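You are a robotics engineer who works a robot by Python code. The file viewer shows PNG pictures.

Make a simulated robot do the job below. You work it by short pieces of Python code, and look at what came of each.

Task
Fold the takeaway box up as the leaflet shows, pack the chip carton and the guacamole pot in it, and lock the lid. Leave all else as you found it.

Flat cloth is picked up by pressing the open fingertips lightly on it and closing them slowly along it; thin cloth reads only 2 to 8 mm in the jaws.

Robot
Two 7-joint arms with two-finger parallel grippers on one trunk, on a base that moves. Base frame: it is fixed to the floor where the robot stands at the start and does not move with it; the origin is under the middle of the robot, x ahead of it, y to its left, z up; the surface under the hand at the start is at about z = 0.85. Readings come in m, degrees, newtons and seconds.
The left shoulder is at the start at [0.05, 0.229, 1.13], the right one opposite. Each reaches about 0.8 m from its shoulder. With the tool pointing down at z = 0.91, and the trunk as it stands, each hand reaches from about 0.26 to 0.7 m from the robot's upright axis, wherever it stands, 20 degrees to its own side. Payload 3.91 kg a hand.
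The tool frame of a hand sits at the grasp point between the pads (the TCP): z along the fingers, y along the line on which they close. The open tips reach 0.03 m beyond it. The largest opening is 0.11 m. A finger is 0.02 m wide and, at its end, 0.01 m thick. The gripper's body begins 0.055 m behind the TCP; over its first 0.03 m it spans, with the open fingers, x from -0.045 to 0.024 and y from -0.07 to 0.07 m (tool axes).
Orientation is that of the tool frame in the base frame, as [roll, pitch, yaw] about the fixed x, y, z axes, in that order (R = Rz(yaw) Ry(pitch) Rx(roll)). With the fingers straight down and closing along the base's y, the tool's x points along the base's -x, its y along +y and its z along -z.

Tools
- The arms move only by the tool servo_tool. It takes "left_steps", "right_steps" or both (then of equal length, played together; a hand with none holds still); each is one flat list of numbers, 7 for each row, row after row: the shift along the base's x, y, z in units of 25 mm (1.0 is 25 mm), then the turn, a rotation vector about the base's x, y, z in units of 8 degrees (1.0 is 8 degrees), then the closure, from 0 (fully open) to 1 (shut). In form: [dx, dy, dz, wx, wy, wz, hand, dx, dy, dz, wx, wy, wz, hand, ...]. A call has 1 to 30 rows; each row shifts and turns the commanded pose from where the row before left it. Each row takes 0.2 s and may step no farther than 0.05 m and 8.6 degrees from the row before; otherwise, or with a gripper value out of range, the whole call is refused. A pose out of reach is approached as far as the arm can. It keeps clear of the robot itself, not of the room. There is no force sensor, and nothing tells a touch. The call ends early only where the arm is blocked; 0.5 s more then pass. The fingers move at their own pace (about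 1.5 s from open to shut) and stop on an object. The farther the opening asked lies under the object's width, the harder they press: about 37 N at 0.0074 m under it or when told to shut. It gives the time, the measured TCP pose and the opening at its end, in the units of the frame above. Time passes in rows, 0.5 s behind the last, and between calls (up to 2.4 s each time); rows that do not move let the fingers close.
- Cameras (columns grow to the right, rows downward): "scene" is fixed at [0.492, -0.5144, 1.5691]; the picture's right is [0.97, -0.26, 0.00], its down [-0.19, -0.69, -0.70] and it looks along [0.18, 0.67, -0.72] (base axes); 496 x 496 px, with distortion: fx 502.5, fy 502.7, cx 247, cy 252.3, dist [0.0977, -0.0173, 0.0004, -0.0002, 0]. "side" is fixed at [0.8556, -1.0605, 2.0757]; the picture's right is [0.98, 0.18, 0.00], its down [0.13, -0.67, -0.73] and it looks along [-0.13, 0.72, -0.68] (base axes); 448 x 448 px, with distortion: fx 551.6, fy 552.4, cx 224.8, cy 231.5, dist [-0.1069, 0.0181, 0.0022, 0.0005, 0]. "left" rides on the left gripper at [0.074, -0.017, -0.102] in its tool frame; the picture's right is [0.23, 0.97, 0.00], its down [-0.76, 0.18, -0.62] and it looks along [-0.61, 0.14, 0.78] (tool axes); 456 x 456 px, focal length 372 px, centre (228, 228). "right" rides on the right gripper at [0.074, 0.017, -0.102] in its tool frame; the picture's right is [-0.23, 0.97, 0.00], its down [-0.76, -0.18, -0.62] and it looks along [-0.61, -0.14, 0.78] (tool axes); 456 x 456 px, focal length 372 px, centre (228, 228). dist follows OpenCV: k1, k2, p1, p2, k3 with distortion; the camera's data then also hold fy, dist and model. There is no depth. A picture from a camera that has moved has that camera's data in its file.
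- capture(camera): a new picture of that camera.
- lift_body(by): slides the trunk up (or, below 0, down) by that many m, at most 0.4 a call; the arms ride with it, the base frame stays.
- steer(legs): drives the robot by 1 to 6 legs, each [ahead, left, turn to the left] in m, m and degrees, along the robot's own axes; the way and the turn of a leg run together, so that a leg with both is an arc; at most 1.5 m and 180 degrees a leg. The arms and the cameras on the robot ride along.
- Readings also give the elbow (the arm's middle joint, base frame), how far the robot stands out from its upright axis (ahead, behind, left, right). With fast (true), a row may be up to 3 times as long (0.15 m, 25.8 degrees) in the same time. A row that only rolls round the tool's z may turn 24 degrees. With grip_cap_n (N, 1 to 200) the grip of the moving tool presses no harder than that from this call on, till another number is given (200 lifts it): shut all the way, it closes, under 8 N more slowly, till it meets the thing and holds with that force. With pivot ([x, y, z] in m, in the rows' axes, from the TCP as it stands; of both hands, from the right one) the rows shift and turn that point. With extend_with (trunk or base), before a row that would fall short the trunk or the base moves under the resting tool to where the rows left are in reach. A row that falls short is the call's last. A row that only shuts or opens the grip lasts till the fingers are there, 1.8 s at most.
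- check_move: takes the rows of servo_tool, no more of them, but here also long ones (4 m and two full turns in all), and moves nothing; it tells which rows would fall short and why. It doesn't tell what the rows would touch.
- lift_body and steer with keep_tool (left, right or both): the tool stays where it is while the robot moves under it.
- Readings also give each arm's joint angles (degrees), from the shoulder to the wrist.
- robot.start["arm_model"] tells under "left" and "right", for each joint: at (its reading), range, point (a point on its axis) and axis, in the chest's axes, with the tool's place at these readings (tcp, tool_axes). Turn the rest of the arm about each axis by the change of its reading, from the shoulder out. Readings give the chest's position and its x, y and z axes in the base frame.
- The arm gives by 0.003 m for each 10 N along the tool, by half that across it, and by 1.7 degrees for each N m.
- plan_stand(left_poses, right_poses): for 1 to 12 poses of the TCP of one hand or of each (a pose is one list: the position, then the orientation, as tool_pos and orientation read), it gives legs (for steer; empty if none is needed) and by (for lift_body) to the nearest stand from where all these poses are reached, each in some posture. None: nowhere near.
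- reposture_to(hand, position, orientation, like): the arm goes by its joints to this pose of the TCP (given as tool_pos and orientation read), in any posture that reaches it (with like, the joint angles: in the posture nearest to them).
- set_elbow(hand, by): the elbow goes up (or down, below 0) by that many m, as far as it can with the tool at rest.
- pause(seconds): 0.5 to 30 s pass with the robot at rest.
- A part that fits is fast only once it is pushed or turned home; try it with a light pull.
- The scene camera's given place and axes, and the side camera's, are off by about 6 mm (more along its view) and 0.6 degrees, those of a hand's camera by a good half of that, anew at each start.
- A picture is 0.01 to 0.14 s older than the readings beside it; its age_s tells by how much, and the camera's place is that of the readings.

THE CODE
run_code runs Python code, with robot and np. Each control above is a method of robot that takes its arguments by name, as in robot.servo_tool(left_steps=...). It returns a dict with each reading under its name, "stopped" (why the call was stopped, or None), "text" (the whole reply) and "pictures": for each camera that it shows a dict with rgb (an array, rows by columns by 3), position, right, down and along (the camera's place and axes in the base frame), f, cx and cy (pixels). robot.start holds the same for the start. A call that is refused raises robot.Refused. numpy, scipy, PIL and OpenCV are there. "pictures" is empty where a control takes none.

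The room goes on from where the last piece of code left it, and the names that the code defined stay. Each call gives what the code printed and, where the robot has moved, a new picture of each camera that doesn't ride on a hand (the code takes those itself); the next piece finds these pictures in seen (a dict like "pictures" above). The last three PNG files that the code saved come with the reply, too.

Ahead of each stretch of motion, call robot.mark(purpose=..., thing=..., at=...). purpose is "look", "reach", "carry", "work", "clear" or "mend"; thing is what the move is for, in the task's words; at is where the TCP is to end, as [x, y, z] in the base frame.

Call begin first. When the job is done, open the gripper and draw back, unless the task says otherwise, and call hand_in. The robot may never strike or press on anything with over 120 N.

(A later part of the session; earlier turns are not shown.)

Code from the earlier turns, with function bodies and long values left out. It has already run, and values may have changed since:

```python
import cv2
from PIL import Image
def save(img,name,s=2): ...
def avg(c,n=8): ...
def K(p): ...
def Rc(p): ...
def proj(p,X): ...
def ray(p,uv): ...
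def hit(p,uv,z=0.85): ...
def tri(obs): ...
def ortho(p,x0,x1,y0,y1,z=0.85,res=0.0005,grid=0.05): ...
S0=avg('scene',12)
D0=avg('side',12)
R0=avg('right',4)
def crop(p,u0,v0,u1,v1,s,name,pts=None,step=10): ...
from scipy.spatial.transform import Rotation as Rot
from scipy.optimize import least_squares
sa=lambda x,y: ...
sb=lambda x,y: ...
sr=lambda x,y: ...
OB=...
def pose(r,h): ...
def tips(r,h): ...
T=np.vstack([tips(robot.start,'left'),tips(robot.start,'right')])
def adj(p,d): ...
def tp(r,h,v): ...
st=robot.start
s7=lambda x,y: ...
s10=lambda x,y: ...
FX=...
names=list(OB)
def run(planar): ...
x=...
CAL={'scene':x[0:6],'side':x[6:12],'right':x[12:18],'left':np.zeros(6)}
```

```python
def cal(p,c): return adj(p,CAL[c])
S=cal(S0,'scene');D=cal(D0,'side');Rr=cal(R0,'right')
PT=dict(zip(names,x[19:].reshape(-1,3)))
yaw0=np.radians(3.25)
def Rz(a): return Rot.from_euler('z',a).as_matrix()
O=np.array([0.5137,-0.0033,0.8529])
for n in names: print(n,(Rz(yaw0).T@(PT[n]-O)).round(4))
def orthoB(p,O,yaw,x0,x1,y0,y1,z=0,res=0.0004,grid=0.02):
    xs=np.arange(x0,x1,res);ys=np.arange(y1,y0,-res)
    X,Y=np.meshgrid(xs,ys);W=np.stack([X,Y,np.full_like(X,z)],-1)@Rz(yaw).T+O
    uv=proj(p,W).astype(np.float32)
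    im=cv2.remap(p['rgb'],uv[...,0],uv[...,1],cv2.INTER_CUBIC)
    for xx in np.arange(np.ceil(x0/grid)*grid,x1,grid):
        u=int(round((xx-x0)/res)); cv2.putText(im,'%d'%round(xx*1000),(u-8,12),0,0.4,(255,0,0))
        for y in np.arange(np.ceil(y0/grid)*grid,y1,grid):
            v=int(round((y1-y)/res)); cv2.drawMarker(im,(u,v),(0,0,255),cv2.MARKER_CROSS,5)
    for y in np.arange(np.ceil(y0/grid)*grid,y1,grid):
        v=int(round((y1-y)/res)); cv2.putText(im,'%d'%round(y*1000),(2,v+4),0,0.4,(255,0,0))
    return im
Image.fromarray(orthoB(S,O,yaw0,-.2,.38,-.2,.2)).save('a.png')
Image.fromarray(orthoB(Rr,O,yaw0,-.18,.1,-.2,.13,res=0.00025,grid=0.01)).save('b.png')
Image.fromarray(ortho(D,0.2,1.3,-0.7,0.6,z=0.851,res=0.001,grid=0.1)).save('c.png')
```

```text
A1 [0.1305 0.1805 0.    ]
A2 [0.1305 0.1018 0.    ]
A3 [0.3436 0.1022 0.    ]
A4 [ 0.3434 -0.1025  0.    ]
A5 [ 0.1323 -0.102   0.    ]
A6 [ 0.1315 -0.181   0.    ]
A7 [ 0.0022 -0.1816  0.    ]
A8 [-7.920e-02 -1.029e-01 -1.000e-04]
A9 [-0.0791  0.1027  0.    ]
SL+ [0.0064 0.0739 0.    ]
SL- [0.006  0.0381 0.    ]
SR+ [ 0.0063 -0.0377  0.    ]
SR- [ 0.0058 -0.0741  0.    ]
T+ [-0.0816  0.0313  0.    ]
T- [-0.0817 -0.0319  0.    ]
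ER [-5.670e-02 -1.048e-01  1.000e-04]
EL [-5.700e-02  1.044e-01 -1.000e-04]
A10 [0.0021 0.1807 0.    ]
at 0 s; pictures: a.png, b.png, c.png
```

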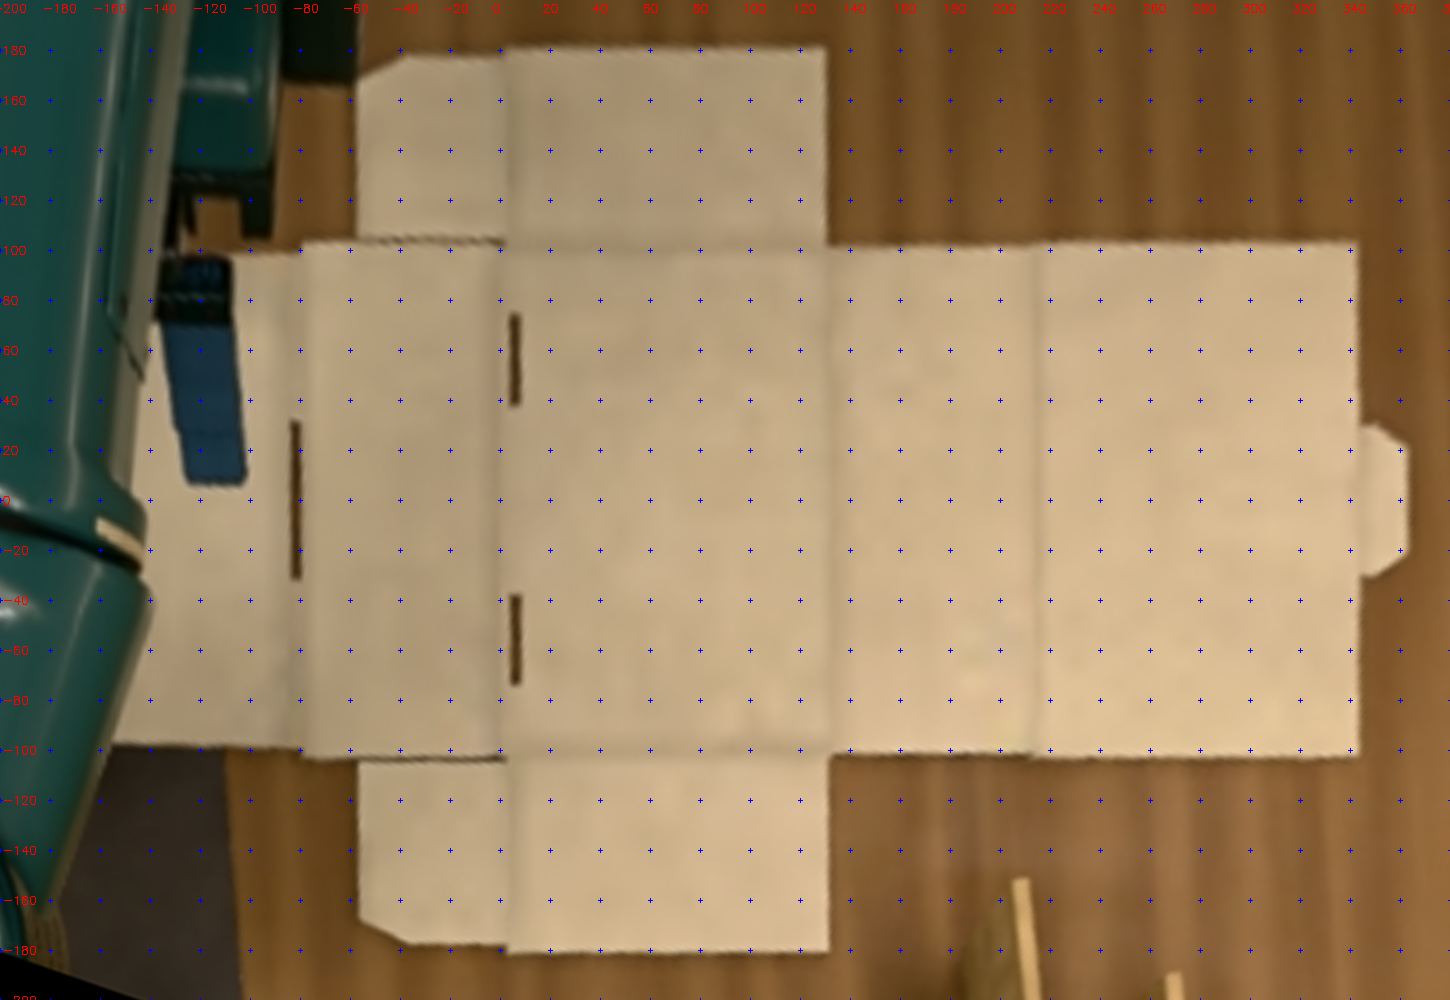

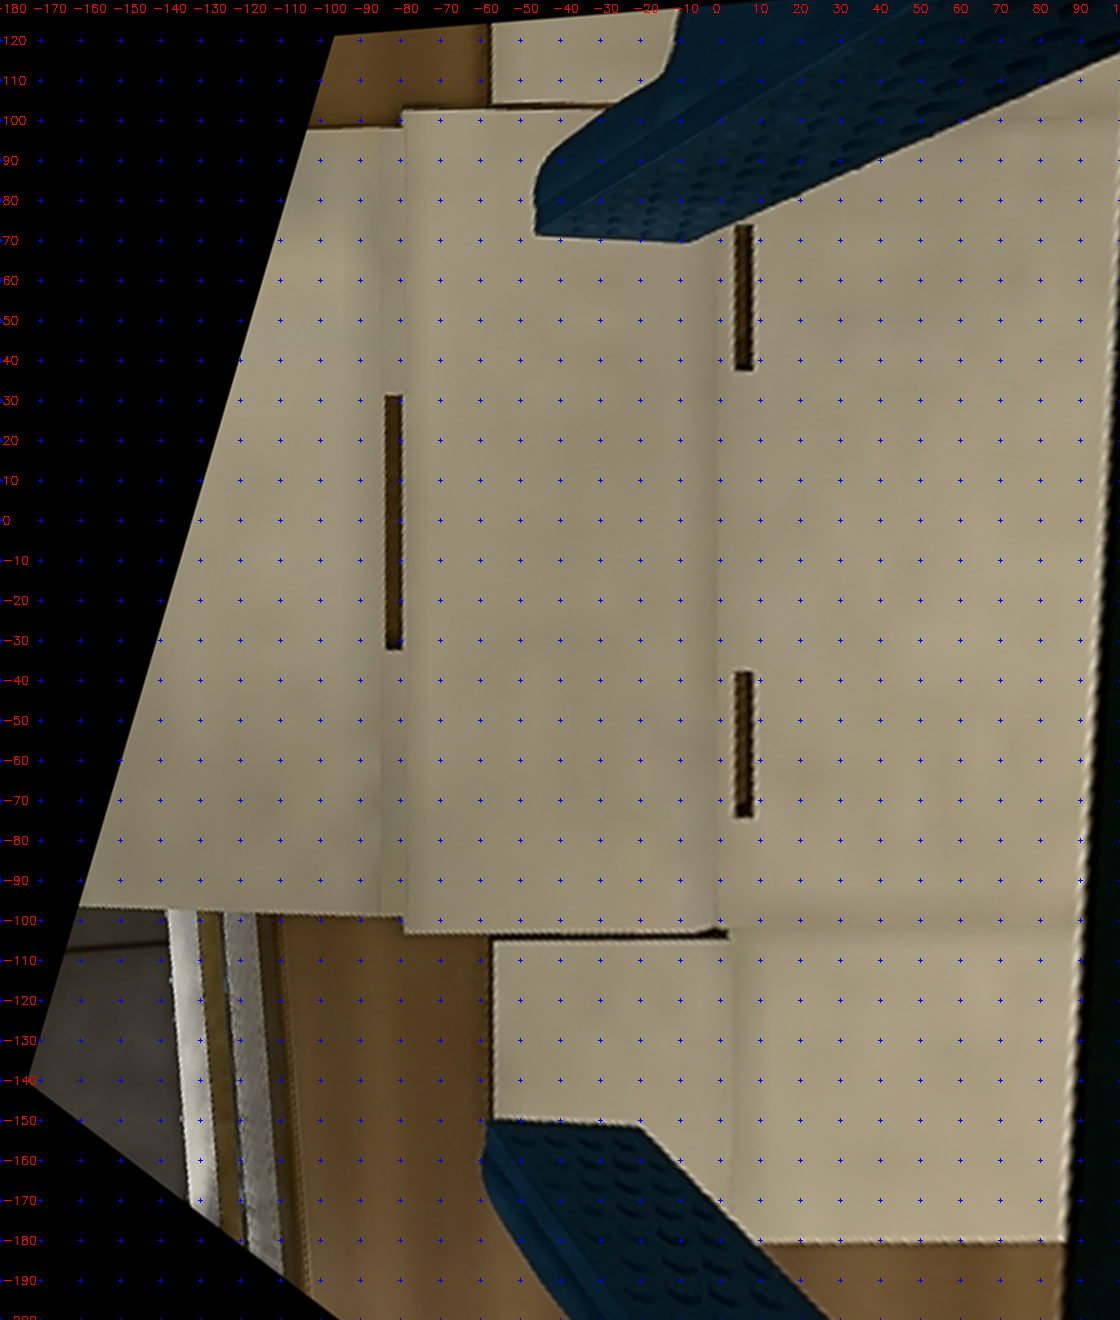

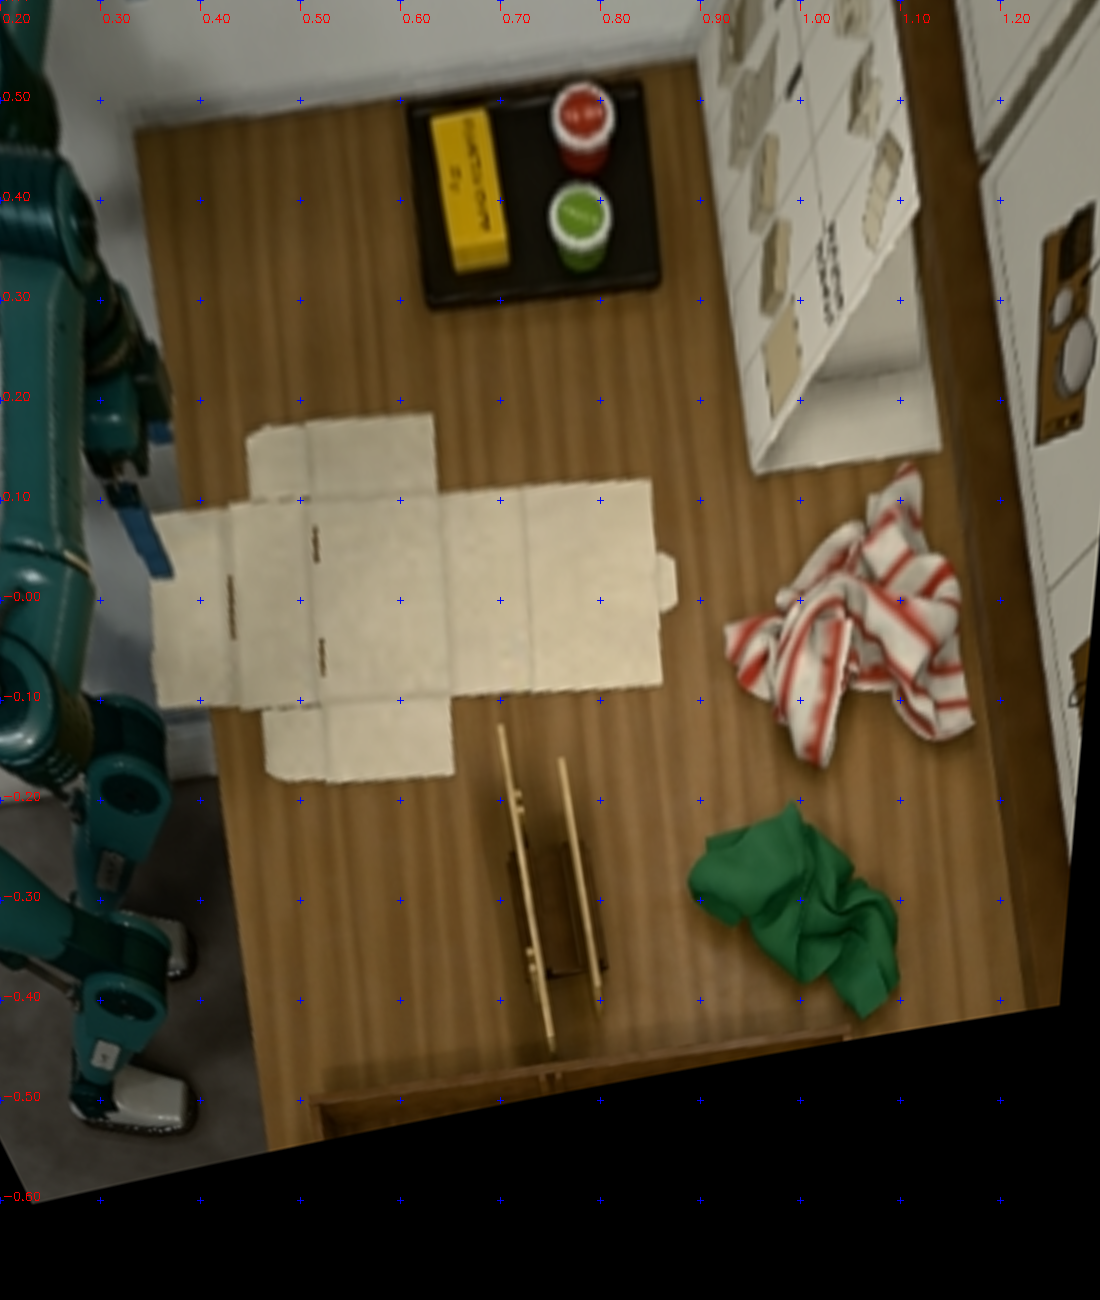

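```python
def plane_img(p,org,ex,ey,a0,a1,b0,b1,res,grid,name=None):
    xs=np.arange(a0,a1,res);ys=np.arange(b1,b0,-res)
    X,Y=np.meshgrid(xs,ys);W=np.array(org)+X[...,None]*np.array(ex)+Y[...,None]*np.array(ey)
    uv=proj(p,W).astype(np.float32)
    im=cv2.remap(p['rgb'],uv[...,0],uv[...,1],cv2.INTER_CUBIC)
    for xx in np.arange(np.ceil(a0/grid)*grid,a1,grid):
        u=int(round((xx-a0)/res)); cv2.putText(im,'%d'%round(xx*1000),(u-8,12),0,0.4,(255,0,0))
        for y in np.arange(np.ceil(b0/grid)*grid,b1,grid):
            v=int(round((b1-y)/res)); cv2.drawMarker(im,(u,v),(0,255,255),cv2.MARKER_CROSS,5)
    for y in np.arange(np.ceil(b0/grid)*grid,b1,grid):
        v=int(round((b1-y)/res)); cv2.putText(im,'%d'%round(y*1000),(2,v+4),0,0.4,(255,0,0))
    if name: Image.fromarray(im).save(name)
    return im
Db=dict(D);Db['rgb']=(255*(D['rgb']/255.)**0.6).astype(np.uint8)
plane_img(Db,[0,-0.12,0],[1,0,0],[0,0,1],-.3,.6,-.1,1.5,0.0015,.1,'a.png')
crop(Db,0,0,448,448,3,'b.png',step=20)
crop(S,300,370,496,496,6,'c.png')
r=robot.check_move(left_steps=[4,-8,-7,0,0,0,0]);print(r['text']);print(r.keys())
```

```text
left hand would fall short: row 1 (row 1: joint 2, 6 at its end (1 is at the shoulder); short by 0.265 m and 0.0 degrees; another posture of the arm reaches the last pose; with extend_with the robot looks for a place from which the rows are in reach)
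dict_keys(['stopped', 'text', 'left hand would fall short', 'pictures'])
at 0 s; pictures: scene, side, a.png, b.png, c.png
```

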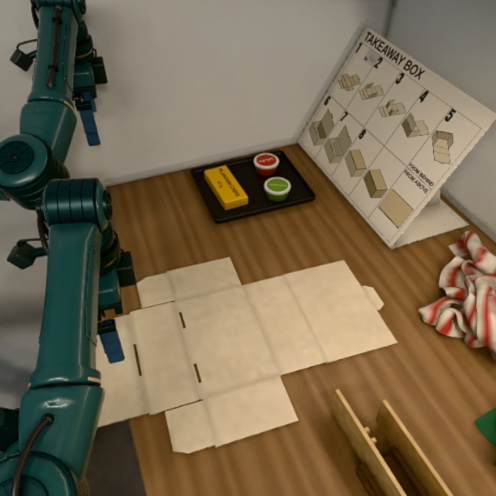

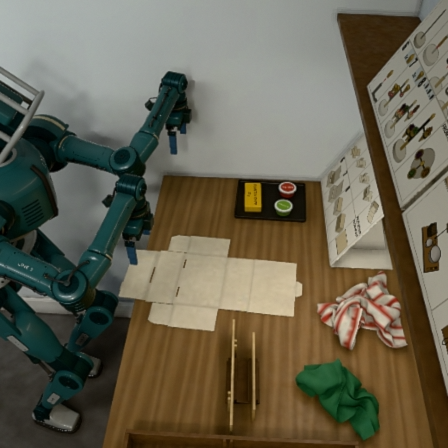

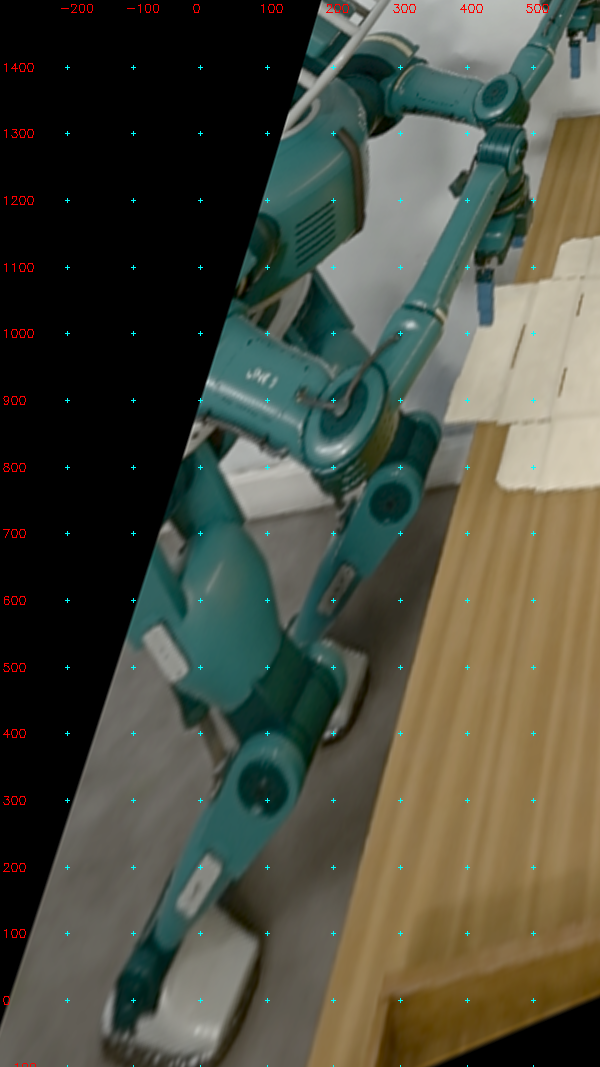

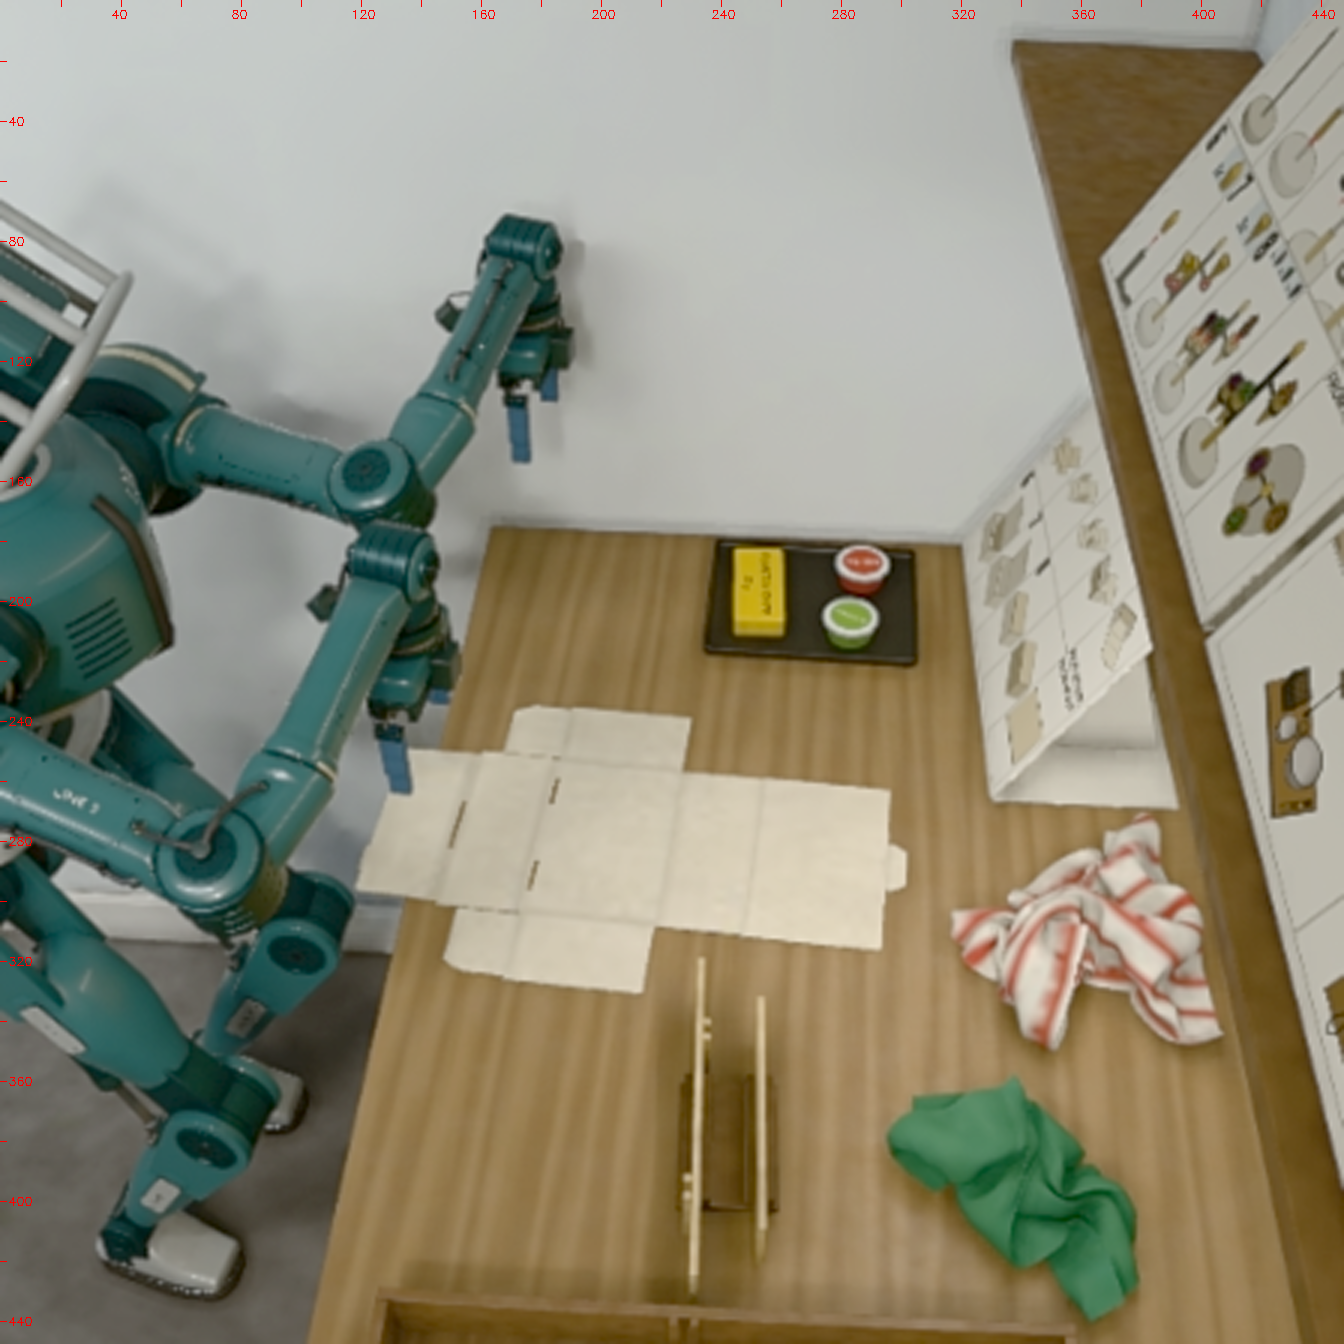

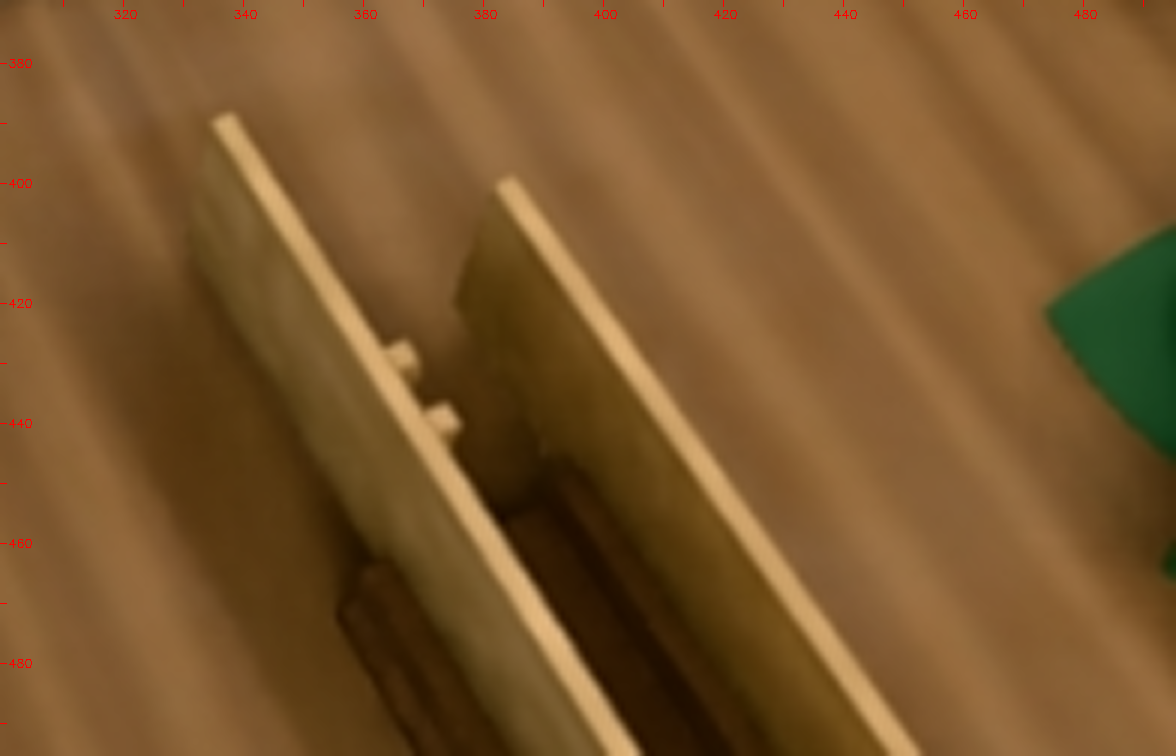

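```python
AM=robot.start['arm_model']
def fk(h,q,chest):
    m=AM[h];R=np.eye(3);t=np.zeros(3);pts=[];axs=[]
    for i in range(7):
        a=np.array(m['axis'][i]);a=a/np.linalg.norm(a);p=np.array(m['point'][i])
        pts.append(R@p+t);axs.append(R@a)
        th=np.radians(q[i]-m['at'][i]);Kx=np.array([[0,-a[2],a[1]],[a[2],0,-a[0]],[-a[1],a[0],0]])
        Ri=np.eye(3)+np.sin(th)*Kx+(1-np.cos(th))*Kx@Kx
        t=R@(p-Ri@p)+t;R=R@Ri
    Rt=R@np.array(m['tool_axes']).T;pt=R@np.array(m['tcp'])+t
    cp,cR=chest
    return cR@pt+cp,cR@Rt,np.array(pts)@cR.T+cp,np.array(axs)@cR.T
def chest_of(r): return np.array(r['chest position']),np.array(r['chest axes']).T
def ik(h,p,R,q0,chest,it=60,qref=None,w=0.0):
    q=np.array(q0,float);rg=np.array(AM[h]['range'])
    for k in range(it):
        pt,Rt,pts,axs=fk(h,q,chest)
        e=np.r_[p-pt,Rot.from_matrix(R@Rt.T).as_rotvec()*0.3]
        J=np.vstack([np.cross(axs,pt-pts).T,axs.T*0.3])
        if np.linalg.norm(e)<2e-4 and (qref is None or k>15): break
        free=np.ones(7,bool)
        for _ in range(3):
            Jf=J*free;Ji=Jf.T@np.linalg.inv(Jf@Jf.T+1e-5*np.eye(6));dq=np.degrees(Ji@e)
            if qref is not None and k<it-8: dq+=free*((np.eye(7)-Ji@Jf)@(w*(np.array(qref)-q)))
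            dq*=min(1,15/max(1e-9,np.abs(dq).max()))
            bad=((q+dq<rg[:,0])|(q+dq>rg[:,1]))&free
            if not bad.any():break
            free&=~bad
        q=np.clip(q+dq,rg[:,0],rg[:,1])
    pt,Rt,pts,axs=fk(h,q,chest)
    return q,np.linalg.norm(p-pt)+0.3*Rot.from_matrix(R@Rt.T).magnitude(),pts[3]
for h in('left','right'):
    p,R,pts,_=fk(h,st[h+'_joint angles'],chest_of(st));print(p.round(4),pts.round(3))
crop(S,185,140,320,230,10,'a.png')
crop(D,230,172,310,228,16,'b.png')
c6=lambda x,y:(300+(x+.5)/6-.5,370+(y+.5)/6-.5)
print('stand tops',tri([(S,c6(224,116)),(D,sb(803,895))]),tri([(S,c6(506,180)),(D,sb(923,973))]))
print('knee L',ray(D,(117,300)));
for uv,y in (((117,300),.12),((92,366),-.12)):
    d=ray(D,uv);print(D['position']+d*(y-D['position'][1])/d[1])
print('feet',hit(D,(102,367),0.03),hit(D,(81,418),0.03),'wall/floor',hit(D,(100,314),0),hit(D,(20,312),0))
print('table corners',hit(D,(163.5,175)),hit(D,(320,181.5)))
```

```text
[0.4229 0.3919 1.0837] [[0.05  0.164 1.13 ]
 [0.05  0.228 1.13 ]
 [0.137 0.194 1.132]
 [0.345 0.132 1.145]
 [0.383 0.212 1.187]
 [0.423 0.392 1.274]
 [0.423 0.392 1.219]]
[ 0.4157 -0.0306  1.0105] [[ 0.05  -0.165  1.13 ]
 [ 0.05  -0.23   1.13 ]
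 [ 0.138 -0.258  1.119]
 [ 0.35  -0.305  1.098]
 [ 0.384 -0.219  1.13 ]
 [ 0.416 -0.031  1.2  ]
 [ 0.416 -0.031  1.145]]
stand tops (array([ 0.70865043, -0.17599623,  0.91880622]), [array([-0.,  0.]), array([ 0., -0.])]) (array([ 0.76637472, -0.20652952,  0.91754625]), [array([-0.,  0.]), array([-0., -0.])])
knee L [-0.30721766  0.57900289 -0.7552304 ]
[0.23176614 0.12       0.53504409]
[ 0.2126978  -0.12        0.46314572]
feet [0.08382439 0.13662189 0.03      ] [ 0.08171045 -0.10978446  0.03      ] wall/floor [-0.03787505  0.43199763  0.        ] [-0.42514002  0.36555154  0.        ]
table corners [0.33331774 0.47082085 0.85      ] [0.89569338 0.54066221 0.85      ]
at 0 s; pictures: a.png, b.png
```

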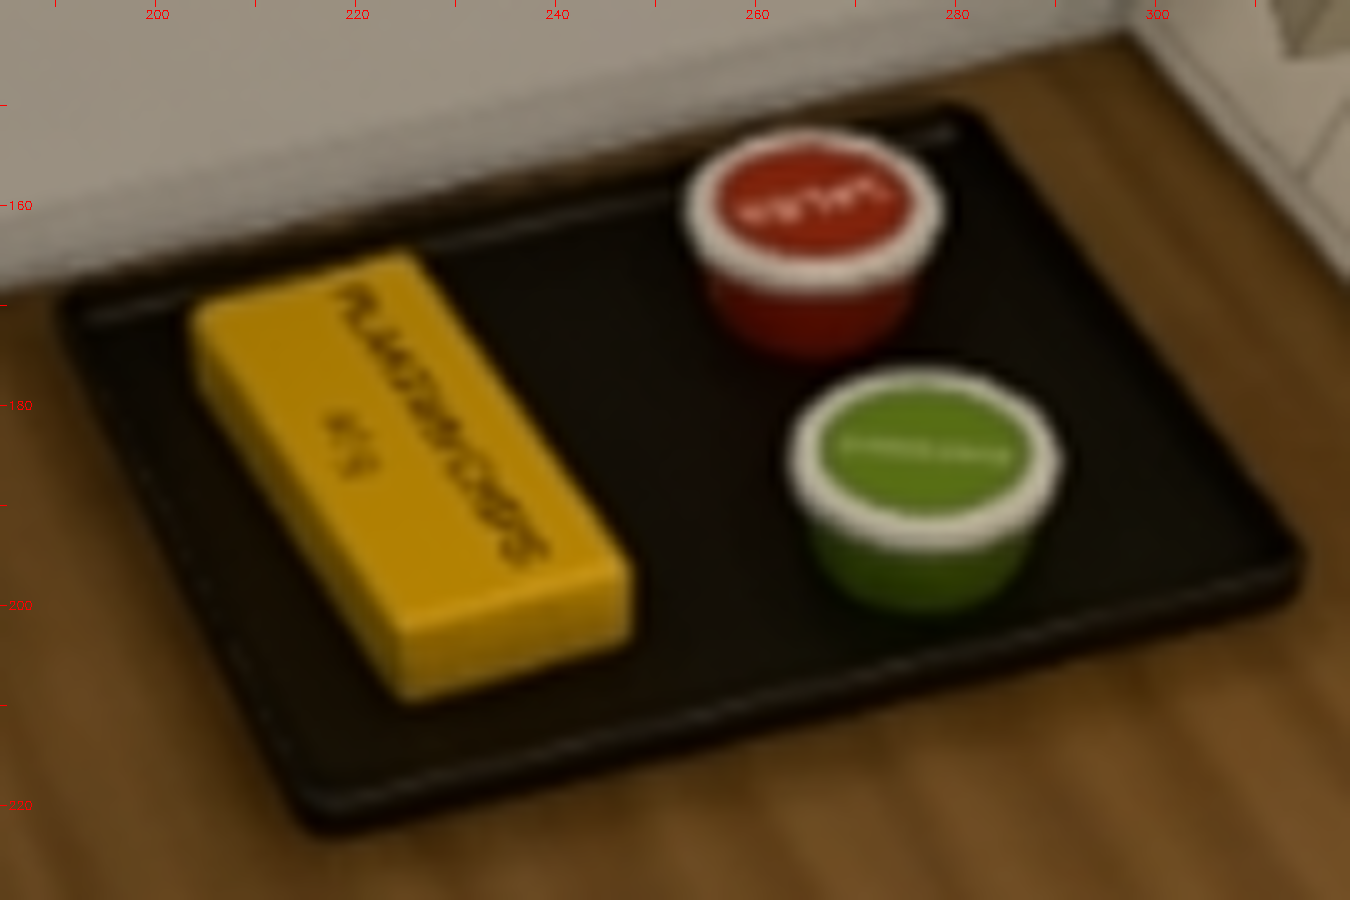

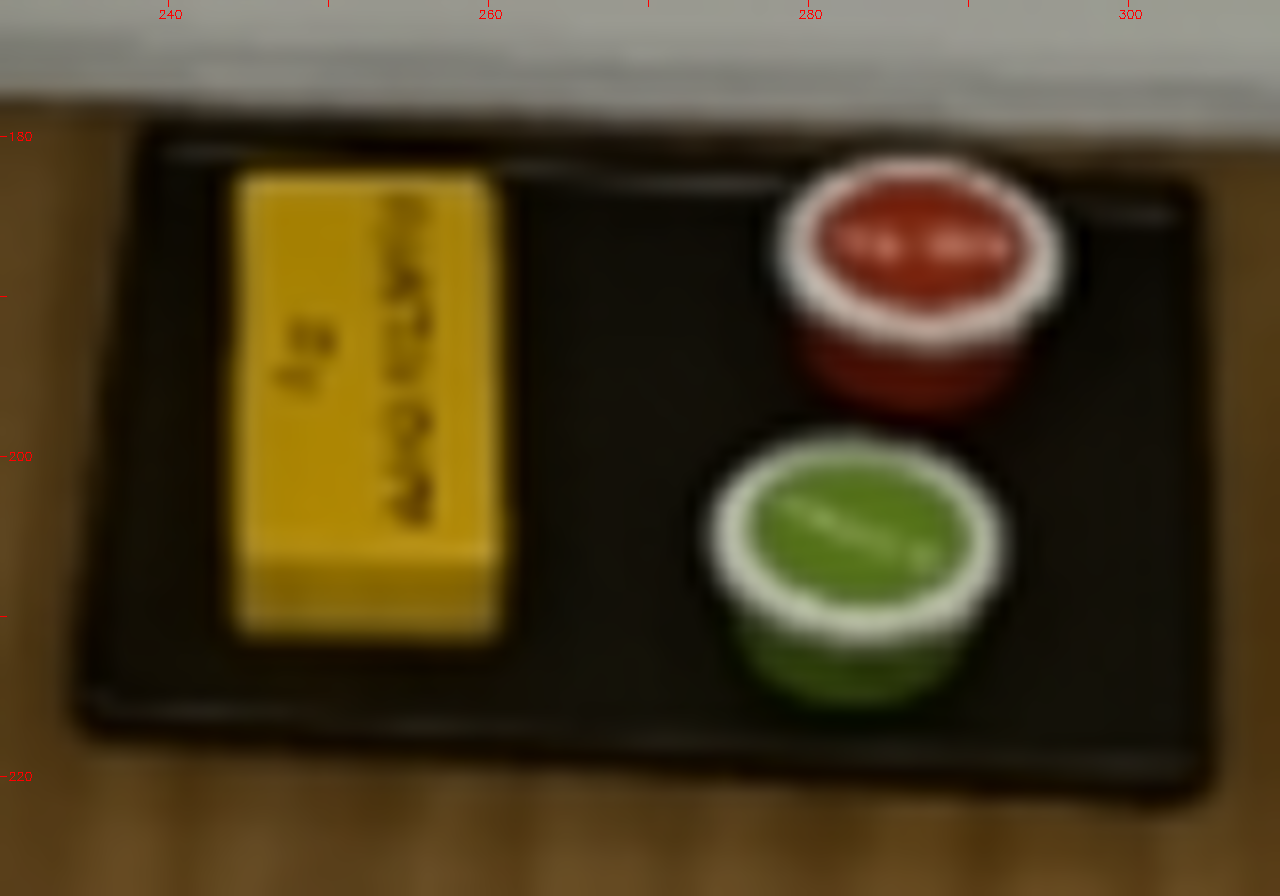

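```python
a10=lambda x,y:(185+(x+.5)/10-.5,140+(y+.5)/10-.5)
b16=lambda x,y:(230+(x+.5)/16-.5,172+(y+.5)/16-.5)
for a,b in [((191,303),(236,173)),((412,250),(492,175)),((632,563),(502,560)),((403,630),(236,560)),((402,703),(236,637)),((632,640),(500,637)),((924,450),(858,527)),((815,202),(920,242))]:
    X,e=tri([(S,a10(*a)),(D,b16(*b))]);print(X.round(4),e)
d=ray(D,(57.5,212));print('chest front',[ (D['position']+d*(y-D['position'][1])/d[1]).round(3) for y in (-.08,0)])
BO=O.copy();BO[2]=0.8512;BY=yaw0
def W(b): return BO+Rz(BY)@(np.array(b,float)/1000)
def ori(z,x):
    z=np.array(z,float);z/=np.linalg.norm(z);x=np.array(x,float);x-=z*(x@z);x/=np.linalg.norm(x)
    return Rz(BY)@np.array([x,np.cross(z,x),z]).T
def sols(h,p,R,chest,n=60):
    rg=np.array(AM[h]['range']);out=[];rs=np.random.RandomState(0)
    for i in range(n):
        q,e,el=ik(h,p,R,rs.uniform(rg[:,0],rg[:,1]),chest)
        if e<1e-3: out.append((min((q-rg[:,0]).min(),(rg[:,1]-q).min()),q,el))
    out.sort(key=lambda t:-t[0]);return out
ch=(np.array([0.10,-0.02,1.23]),np.eye(3))
np.set_printoptions(suppress=True,linewidth=160)
for h,b in (('left',(66,131,30)),('right',(66,-131,30))):
    for cx in (1,-1):
        print(h,cx)
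        for m,q,el in sols(h,W(b),ori((0,0,-1),(cx,0,0)),ch)[:9]: print('  ',round(m),q.round(),el.round(2))
```

```text
[0.6348 0.4455 0.8801] [array([-0. ,  0.1]), array([-0., -0.])]
[0.6896 0.4576 0.8776] [array([-0.1, -0.2]), array([-0. ,  0.2])]
[0.7099 0.3308 0.8777] [array([-0., -0.]), array([-0.,  0.])]
[0.6559 0.3187 0.8795] [array([-0. ,  0.1]), array([-0. , -0.1])]
[0.6558 0.3228 0.8553] [array([0. , 0.3]), array([ 0. , -0.2])]
[0.7102 0.3324 0.855 ] [array([-0.1, -0.1]), array([-0. ,  0.1])]
[0.7818 0.3491 0.882 ] [array([-0.1, -0.4]), array([-0. ,  0.3])]
[0.7843 0.4455 0.8826] [array([-0.1, -0.3]), array([-0. ,  0.3])]
chest front [array([ 0.219, -0.08 ,  1.127]), array([0.167, 0.   , 1.049])]
left 1
   42 [  76.   34.  -99.   91.   78.  -73. -118.] [0.41 0.37 1.16]
   38 [  72.   35.  -93.   91. -106.   77.   62.] [0.4  0.37 1.15]
   26 [  56.   33.  -71.   91.   62.  -89. -123.] [0.38 0.36 1.08]
   24 [  92.   29. -123.   91.  -88.   58.   64.] [0.43 0.34 1.23]
   21 [  51.   31.  -64.   91.   57.  -94. -126.] [0.37 0.35 1.06]
   20 [  50.   30.  -62.   91. -124.   95.   53.] [0.37 0.35 1.06]
   15 [  44.   27.  -53.   91.   50. -100. -130.] [0.36 0.34 1.03]
   11 [  39.   23.  -44.   91. -138.  104.   45.] [0.34 0.32 1.01]
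   10 [  37.   22.  -42.   91. -140.  105.   43.] [0.34 0.31 1.01]
left -1
   43 [  80.   34. -104.   91.  -99.   70. -117.] [0.41 0.36 1.18]
   26 [  91.   29. -121.   91.  -89.   59. -116.] [0.43 0.35 1.22]
   24 [  92.   29. -123.   91.  -88.   58. -116.] [0.43 0.34 1.23]
   22 [  52.   31.  -65.   91. -122.   93. -125.] [0.37 0.36 1.07]
   22 [ 51.  31. -64.  91.  58. -93.  54.] [0.37 0.35 1.07]
   13 [  41.   25.  -49.   91. -134.  102. -132.] [0.35 0.33 1.02]
   13 [  41.   25.  -48.   91.   46. -102.   47.] [0.35 0.33 1.02]
   12 [  40.   25.  -47.   91. -135.  103. -133.] [0.35 0.32 1.02]
   7 [  35.   19.  -37.   91.   36. -108.   41.] [0.33 0.3  1.  ]
right 1
   38 [  73.   27.  -94.   84.   76.  -77. -124.] [ 0.42 -0.37  1.14]
   37 [  71.   27.  -92.   84. -106.   78.   56.] [ 0.42 -0.37  1.14]
   28 [  62.   26.  -78.   84.   65.  -87. -127.] [ 0.4  -0.37  1.1 ]
   25 [  91.   21. -122.   84.  -85.   59.   58.] [ 0.45 -0.35  1.23]
   22 [  55.   24.  -67.   84. -122.   93.   49.] [ 0.39 -0.36  1.07]
   22 [  54.   24.  -66.   84.   57.  -93. -131.] [ 0.39 -0.36  1.07]
   16 [  48.   21.  -56.   84.   49.  -99. -135.] [ 0.38 -0.34  1.04]
   13 [  43.   17.  -49.   84. -137.  102.   41.] [ 0.37 -0.33  1.02]
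   12 [  43.   17.  -48.   84. -139.  103.   40.] [ 0.36 -0.32  1.02]
right -1
   31 [  87.   23. -116.   84.  -90.   63. -122.] [ 0.44 -0.35  1.21]
   29 [  89.   23. -118.   84.  -88.   61. -122.] [ 0.44 -0.35  1.21]
   27 [  60.   26.  -75.   84. -117.   88. -128.] [ 0.4  -0.37  1.09]
   26 [  58.   25.  -73.   84. -118.   89. -129.] [ 0.4  -0.36  1.08]
   22 [  93.   20. -125.   84.  -83.   57. -122.] [ 0.45 -0.34  1.23]
   21 [ 53.  24. -65.  84.  56. -94.  49.] [ 0.39 -0.36  1.06]
   18 [  96.   18. -129.   84.  101.  -54.   57.] [ 0.45 -0.33  1.25]
   15 [  46.   19.  -53.   84. -134.  100. -137.] [ 0.37 -0.34  1.03]
   14 [  45.   19.  -52.   84. -135.  101. -137.] [ 0.37 -0.33  1.03]
at 0 s; pictures: none, as the robot has not moved
```

```python
def handpts(h,gap=0.11):
    P=[[x,sg*(gap/2+t),0.03] for x in(-.01,.01) for sg in(-1,1) for t in(0,.01)]
    P+=[[x,y,z] for x in(-.05,.024) for y in(-.075,.075) for z in(-.055,-.10)]
    cy=-.017 if h=='left' else .017
    P+=[[.074+dx,cy+dy,-.102+dz] for dx in(-.02,.03) for dy in(-.025,.025) for dz in(-.03,.015)]
    return np.array(P)
def wall_clear(X): X=np.atleast_2d(X);return ((0.44+0.128*X[:,0]-X[:,1])*0.992).min()
def jpath(h,q0,q1,ch,n=11):
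    for s in np.linspace(0,1,n):
        q=(1-s)*np.array(q0)+s*np.array(q1);p,R,pts,_=fk(h,q,ch);HP=handpts(h)@R.T+p
        print('  %.1f'%s,p.round(2),'z',R[:,2].round(1),'x',R[:,0].round(1),'el',pts[3].round(2),'wall %.3f'%min(wall_clear(HP),wall_clear(pts[3:])-.06),'minz %.3f'%HP[:,2].min())
ch=(np.array([0.10,-0.03,1.23]),np.eye(3))
q0=st['left_joint angles']
for cx,g in ((1,[76,34,-99,91,78,-73,-118]),(-1,[76,34,-99,91,78,-73,62]),(1,[72,35,-93,91,-106,77,62]),(-1,[80,34,-104,91,-99,70,-117])):
    q,e,el=ik('left',W((66,131,90)),ori((0,0,-1),(cx,0,0)),g,ch);print(cx,q.round(),e)
    jpath('left',q0,q,ch)
```

```text
1 [  82.   38.  -97.   96.   82.  -79. -118.] 4.82084169137531e-05
  0.0 [0.52 0.36 1.18] z [ 0. -0. -1.] x [-1.  0. -0.] el [0.44 0.1  1.24] wall 0.066 minz 1.153
  0.1 [0.56 0.4  1.27] z [ 0.3  0.3 -0.9] x [-0.9  0.2 -0.3] el [0.45 0.13 1.24] wall 0.038 minz 1.221
  0.2 [0.58 0.41 1.37] z [ 0.6  0.5 -0.7] x [-0.8  0.5 -0.4] el [0.46 0.16 1.24] wall 0.040 minz 1.306
  0.3 [0.6  0.37 1.46] z [ 0.8  0.5 -0.4] x [-0.6  0.7 -0.3] el [0.46 0.18 1.24] wall 0.096 minz 1.389
  0.4 [0.63 0.29 1.51] z [ 0.9  0.4 -0.1] x [-0.4  0.9  0. ] el [0.46 0.21 1.24] wall 0.153 minz 1.444
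  0.5 [0.66 0.2  1.51] z [ 1.   0.2 -0. ] x [-0.2  0.9  0.4] el [0.46 0.24 1.23] wall 0.199 minz 1.425
  0.6 [0.69 0.12 1.45] z [ 1.   0.1 -0.1] x [0.1 0.7 0.7] el [0.45 0.26 1.22] wall 0.172 minz 1.368
  0.7 [0.7  0.06 1.34] z [ 0.9 -0.1 -0.4] x [0.4 0.5 0.8] el [0.45 0.29 1.22] wall 0.144 minz 1.282
  0.8 [0.69 0.05 1.19] z [ 0.7 -0.1 -0.7] x [0.7 0.2 0.7] el [0.44 0.32 1.21] wall 0.116 minz 1.153
  0.9 [0.65 0.08 1.06] z [ 0.4 -0.1 -0.9] x [0.9 0.1 0.4] el [0.42 0.35 1.2 ] wall 0.087 minz 1.019
  1.0 [0.57 0.13 0.94] z [ 0. -0. -1.] x [ 1.   0.1 -0. ] el [0.4  0.37 1.19] wall 0.057 minz 0.911
-1 [ 82.  38. -97.  96.  82. -79.  62.] 4.8262248339308786e-05
  0.0 [0.52 0.36 1.18] z [ 0. -0. -1.] x [-1.  0. -0.] el [0.44 0.1  1.24] wall 0.066 minz 1.153
  0.1 [0.56 0.4  1.27] z [ 0.3  0.3 -0.9] x [-0.9 -0.1 -0.4] el [0.45 0.13 1.24] wall 0.038 minz 1.227
  0.2 [0.58 0.41 1.37] z [ 0.6  0.5 -0.7] x [-0.7 -0.1 -0.7] el [0.46 0.16 1.24] wall 0.034 minz 1.327
  0.3 [0.6  0.37 1.46] z [ 0.8  0.5 -0.4] x [-0.5  0.1 -0.9] el [0.46 0.18 1.24] wall 0.074 minz 1.387
  0.4 [0.63 0.29 1.51] z [ 0.9  0.4 -0.1] x [-0.2  0.3 -0.9] el [0.46 0.21 1.24] wall 0.153 minz 1.413
  0.5 [0.66 0.2  1.51] z [ 1.   0.2 -0. ] x [-0.1  0.4 -0.9] el [0.46 0.24 1.23] wall 0.199 minz 1.403
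  0.6 [0.69 0.12 1.45] z [ 1.   0.1 -0.1] x [-0.1  0.4 -0.9] el [0.45 0.26 1.22] wall 0.172 minz 1.350
  0.7 [0.7  0.06 1.34] z [ 0.9 -0.1 -0.4] x [-0.3  0.5 -0.8] el [0.45 0.29 1.22] wall 0.144 minz 1.265
  0.8 [0.69 0.05 1.19] z [ 0.7 -0.1 -0.7] x [-0.6  0.4 -0.7] el [0.44 0.32 1.21] wall 0.116 minz 1.152
  0.9 [0.65 0.08 1.06] z [ 0.4 -0.1 -0.9] x [-0.9  0.2 -0.4] el [0.42 0.35 1.2 ] wall 0.087 minz 1.020
  1.0 [0.57 0.13 0.94] z [ 0. -0. -1.] x [-1.  -0.1  0. ] el [0.4  0.37 1.19] wall 0.057 minz 0.911
1 [  77.   38.  -90.   96. -101.   83.   62.] 3.871398505049139e-05
  0.0 [0.52 0.36 1.18] z [ 0. -0. -1.] x [-1.  0. -0.] el [0.44 0.1  1.24] wall 0.066 minz 1.153
  0.1 [0.51 0.46 1.28] z [ 0.1  0.6 -0.8] x [-0.9 -0.3 -0.3] el [0.45 0.13 1.24] wall -0.029 minz 1.221
  0.2 [0.48 0.5  1.42] z [ 0.   0.9 -0.3] x [-0.8 -0.2 -0.6] el [0.46 0.16 1.24] wall -0.055 minz 1.357
  0.3 [0.45 0.46 1.57] z [-0.1  1.   0.3] x [-0.6  0.2 -0.8] el [0.46 0.19 1.23] wall -0.005 minz 1.427
  0.4 [0.44 0.34 1.67] z [-0.1  0.6  0.8] x [-0.5  0.7 -0.6] el [0.46 0.21 1.23] wall 0.105 minz 1.501
  0.5 [0.47 0.18 1.7 ] z [-0.1  0.   1. ] x [-0.4  0.9 -0.1] el [0.46 0.24 1.22] wall 0.197 minz 1.561
  0.6 [0.53 0.02 1.63] z [ 0.1 -0.5  0.8] x [-0.2  0.8  0.6] el [0.45 0.27 1.21] wall 0.170 minz 1.516
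  0.7 [ 0.6  -0.07  1.47] z [ 0.3 -0.9  0.3] x [0.2 0.4 0.9] el [0.44 0.29 1.2 ] wall 0.142 minz 1.371
  0.8 [ 0.64 -0.08  1.27] z [ 0.4 -0.9 -0.3] x [0.6 0.  0.8] el [0.43 0.32 1.19] wall 0.114 minz 1.206
  0.9 [ 0.63 -0.    1.08] z [ 0.3 -0.5 -0.8] x [ 0.9 -0.1  0.4] el [0.42 0.35 1.18] wall 0.085 minz 1.021
  1.0 [0.57 0.13 0.94] z [-0. -0. -1.] x [ 1.   0.1 -0. ] el [0.4  0.37 1.17] wall 0.056 minz 0.911
-1 [  86.   37. -102.   96.  -95.   76. -117.] 4.01296891814745e-05
  0.0 [0.52 0.36 1.18] z [ 0. -0. -1.] x [-1.  0. -0.] el [0.44 0.1  1.24] wall 0.066 minz 1.153
  0.1 [0.51 0.46 1.29] z [ 0.1  0.6 -0.8] x [-1.  -0.  -0.1] el [0.45 0.13 1.25] wall -0.026 minz 1.230
  0.2 [0.47 0.49 1.44] z [ 0.   0.9 -0.3] x [-1.   0.  -0.1] el [0.46 0.16 1.25] wall -0.045 minz 1.369
  0.3 [0.44 0.44 1.59] z [-0.1  1.   0.3] x [-1.  -0.  -0.1] el [0.46 0.18 1.25] wall 0.005 minz 1.489
  0.4 [0.42 0.31 1.69] z [-0.2  0.6  0.8] x [-1.  -0.2 -0.1] el [0.46 0.21 1.24] wall 0.111 minz 1.558
  0.5 [0.44 0.14 1.71] z [-0.1  0.   1. ] x [-0.9 -0.3 -0.1] el [0.46 0.24 1.24] wall 0.201 minz 1.570
  0.6 [ 0.5  -0.02  1.63] z [ 0.1 -0.6  0.8] x [-0.9 -0.4 -0.2] el [0.45 0.26 1.23] wall 0.175 minz 1.499
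  0.7 [ 0.57 -0.11  1.47] z [ 0.3 -0.9  0.3] x [-0.9 -0.4 -0.3] el [0.45 0.29 1.23] wall 0.147 minz 1.365
  0.8 [ 0.62 -0.11  1.27] z [ 0.4 -0.9 -0.3] x [-0.9 -0.2 -0.4] el [0.44 0.32 1.22] wall 0.119 minz 1.198
  0.9 [ 0.63 -0.02  1.08] z [ 0.3 -0.5 -0.8] x [-1.  -0.1 -0.3] el [0.42 0.34 1.21] wall 0.089 minz 1.014
  1.0 [0.57 0.13 0.94] z [ 0. -0. -1.] x [-1.  -0.1  0. ] el [0.41 0.37 1.21] wall 0.060 minz 0.911
at 0 s; pictures: none, as the robot has not moved
```

```python
def show(r):
    for k in ['stopped','time','left_tool_pos','left_orientation','left_finger_gap','left_joint angles','left_elbow','right_tool_pos','right_orientation','right_finger_gap','right_joint angles','right_elbow','chest position','robot x, y, heading']:
        print(k,r.get(k),end=' | ' if not k.endswith('elbow') else '\n')
    print()
robot.mark(purpose='reach',thing='takeaway box',at=[0.54,-0.06,1.01])
r=robot.lift_body(by=0.10,keep_tool='both');show(r)
if not r['stopped']:
    r=robot.steer(legs=[[0.12,-0.025,0]]);show(r)
LAST=r
print(r['text'])
```

```text
stopped None | time 2.2 | left_tool_pos [0.4225, 0.3924, 1.0826] | left_orientation [179.9, 0.0, -180.0] | left_finger_gap 0.11 | left_joint angles [76.9, -23.5, 66.8, 103.5, -82.0, -109.9, -76.2] | left_elbow [0.3375, 0.1212, 1.1731]
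right_tool_pos [0.4154, -0.0307, 1.0093] | right_orientation [-180.0, 0.0, -180.0] | right_finger_gap 0.1101 | right_joint angles [72.8, 19.8, -75.8, 101.5, -104.5, 101.0, -101.8] | right_elbow [0.3371, -0.3155, 1.1446]
chest position [-0.0008, 0.0007, 1.2303] | robot x, y, heading [-0.0005, -0.0027, -0.1] | 
stopped None | time 3.7 | left_tool_pos [0.5433, 0.3668, 1.0826] | left_orientation [179.9, 0.0, 179.9] | left_finger_gap 0.11 | left_joint angles [77.0, -23.5, 66.8, 103.5, -82.1, -110.0, -76.2] | left_elbow [0.4551, 0.095, 1.1759]
right_tool_pos [0.535, -0.0563, 1.0105] | right_orientation [-180.0, 0.0, 179.9] | right_finger_gap 0.1101 | right_joint angles [72.9, 19.8, -75.7, 101.5, -104.4, 101.0, -101.7] | right_elbow [0.4538, -0.3417, 1.1479]
chest position [0.1196, -0.0244, 1.2302] | robot x, y, heading [0.1214, -0.0277, -0.0] | 
time: 3.7
left_tool_pos: [0.5433, 0.3668, 1.0826]
left_orientation: [179.9, 0.0, 179.9]
left_finger_gap: 0.11
left_joint angles: [77.0, -23.5, 66.8, 103.5, -82.1, -110.0, -76.2]
left_elbow: [0.4551, 0.095, 1.1759]
right_tool_pos: [0.535, -0.0563, 1.0105]
right_orientation: [-180.0, 0.0, 179.9]
right_finger_gap: 0.1101
right_joint angles: [72.9, 19.8, -75.7, 101.5, -104.4, 101.0, -101.7]
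right_elbow: [0.4538, -0.3417, 1.1479]
trunk travel left (down, up): [-0.451, 0.052]
robot x, y, heading: [0.1214, -0.0277, -0.0]
stands out: [0.468, 0.295, 0.462, 0.375]
chest position: [0.1196, -0.0244, 1.2302]
chest axes: [[1.0, -0.0019, -0.0007], [0.0019, 1.0, 0.0001], [0.0007, -0.0001, 1.0]]
at 4 s; pictures: scene, side
```

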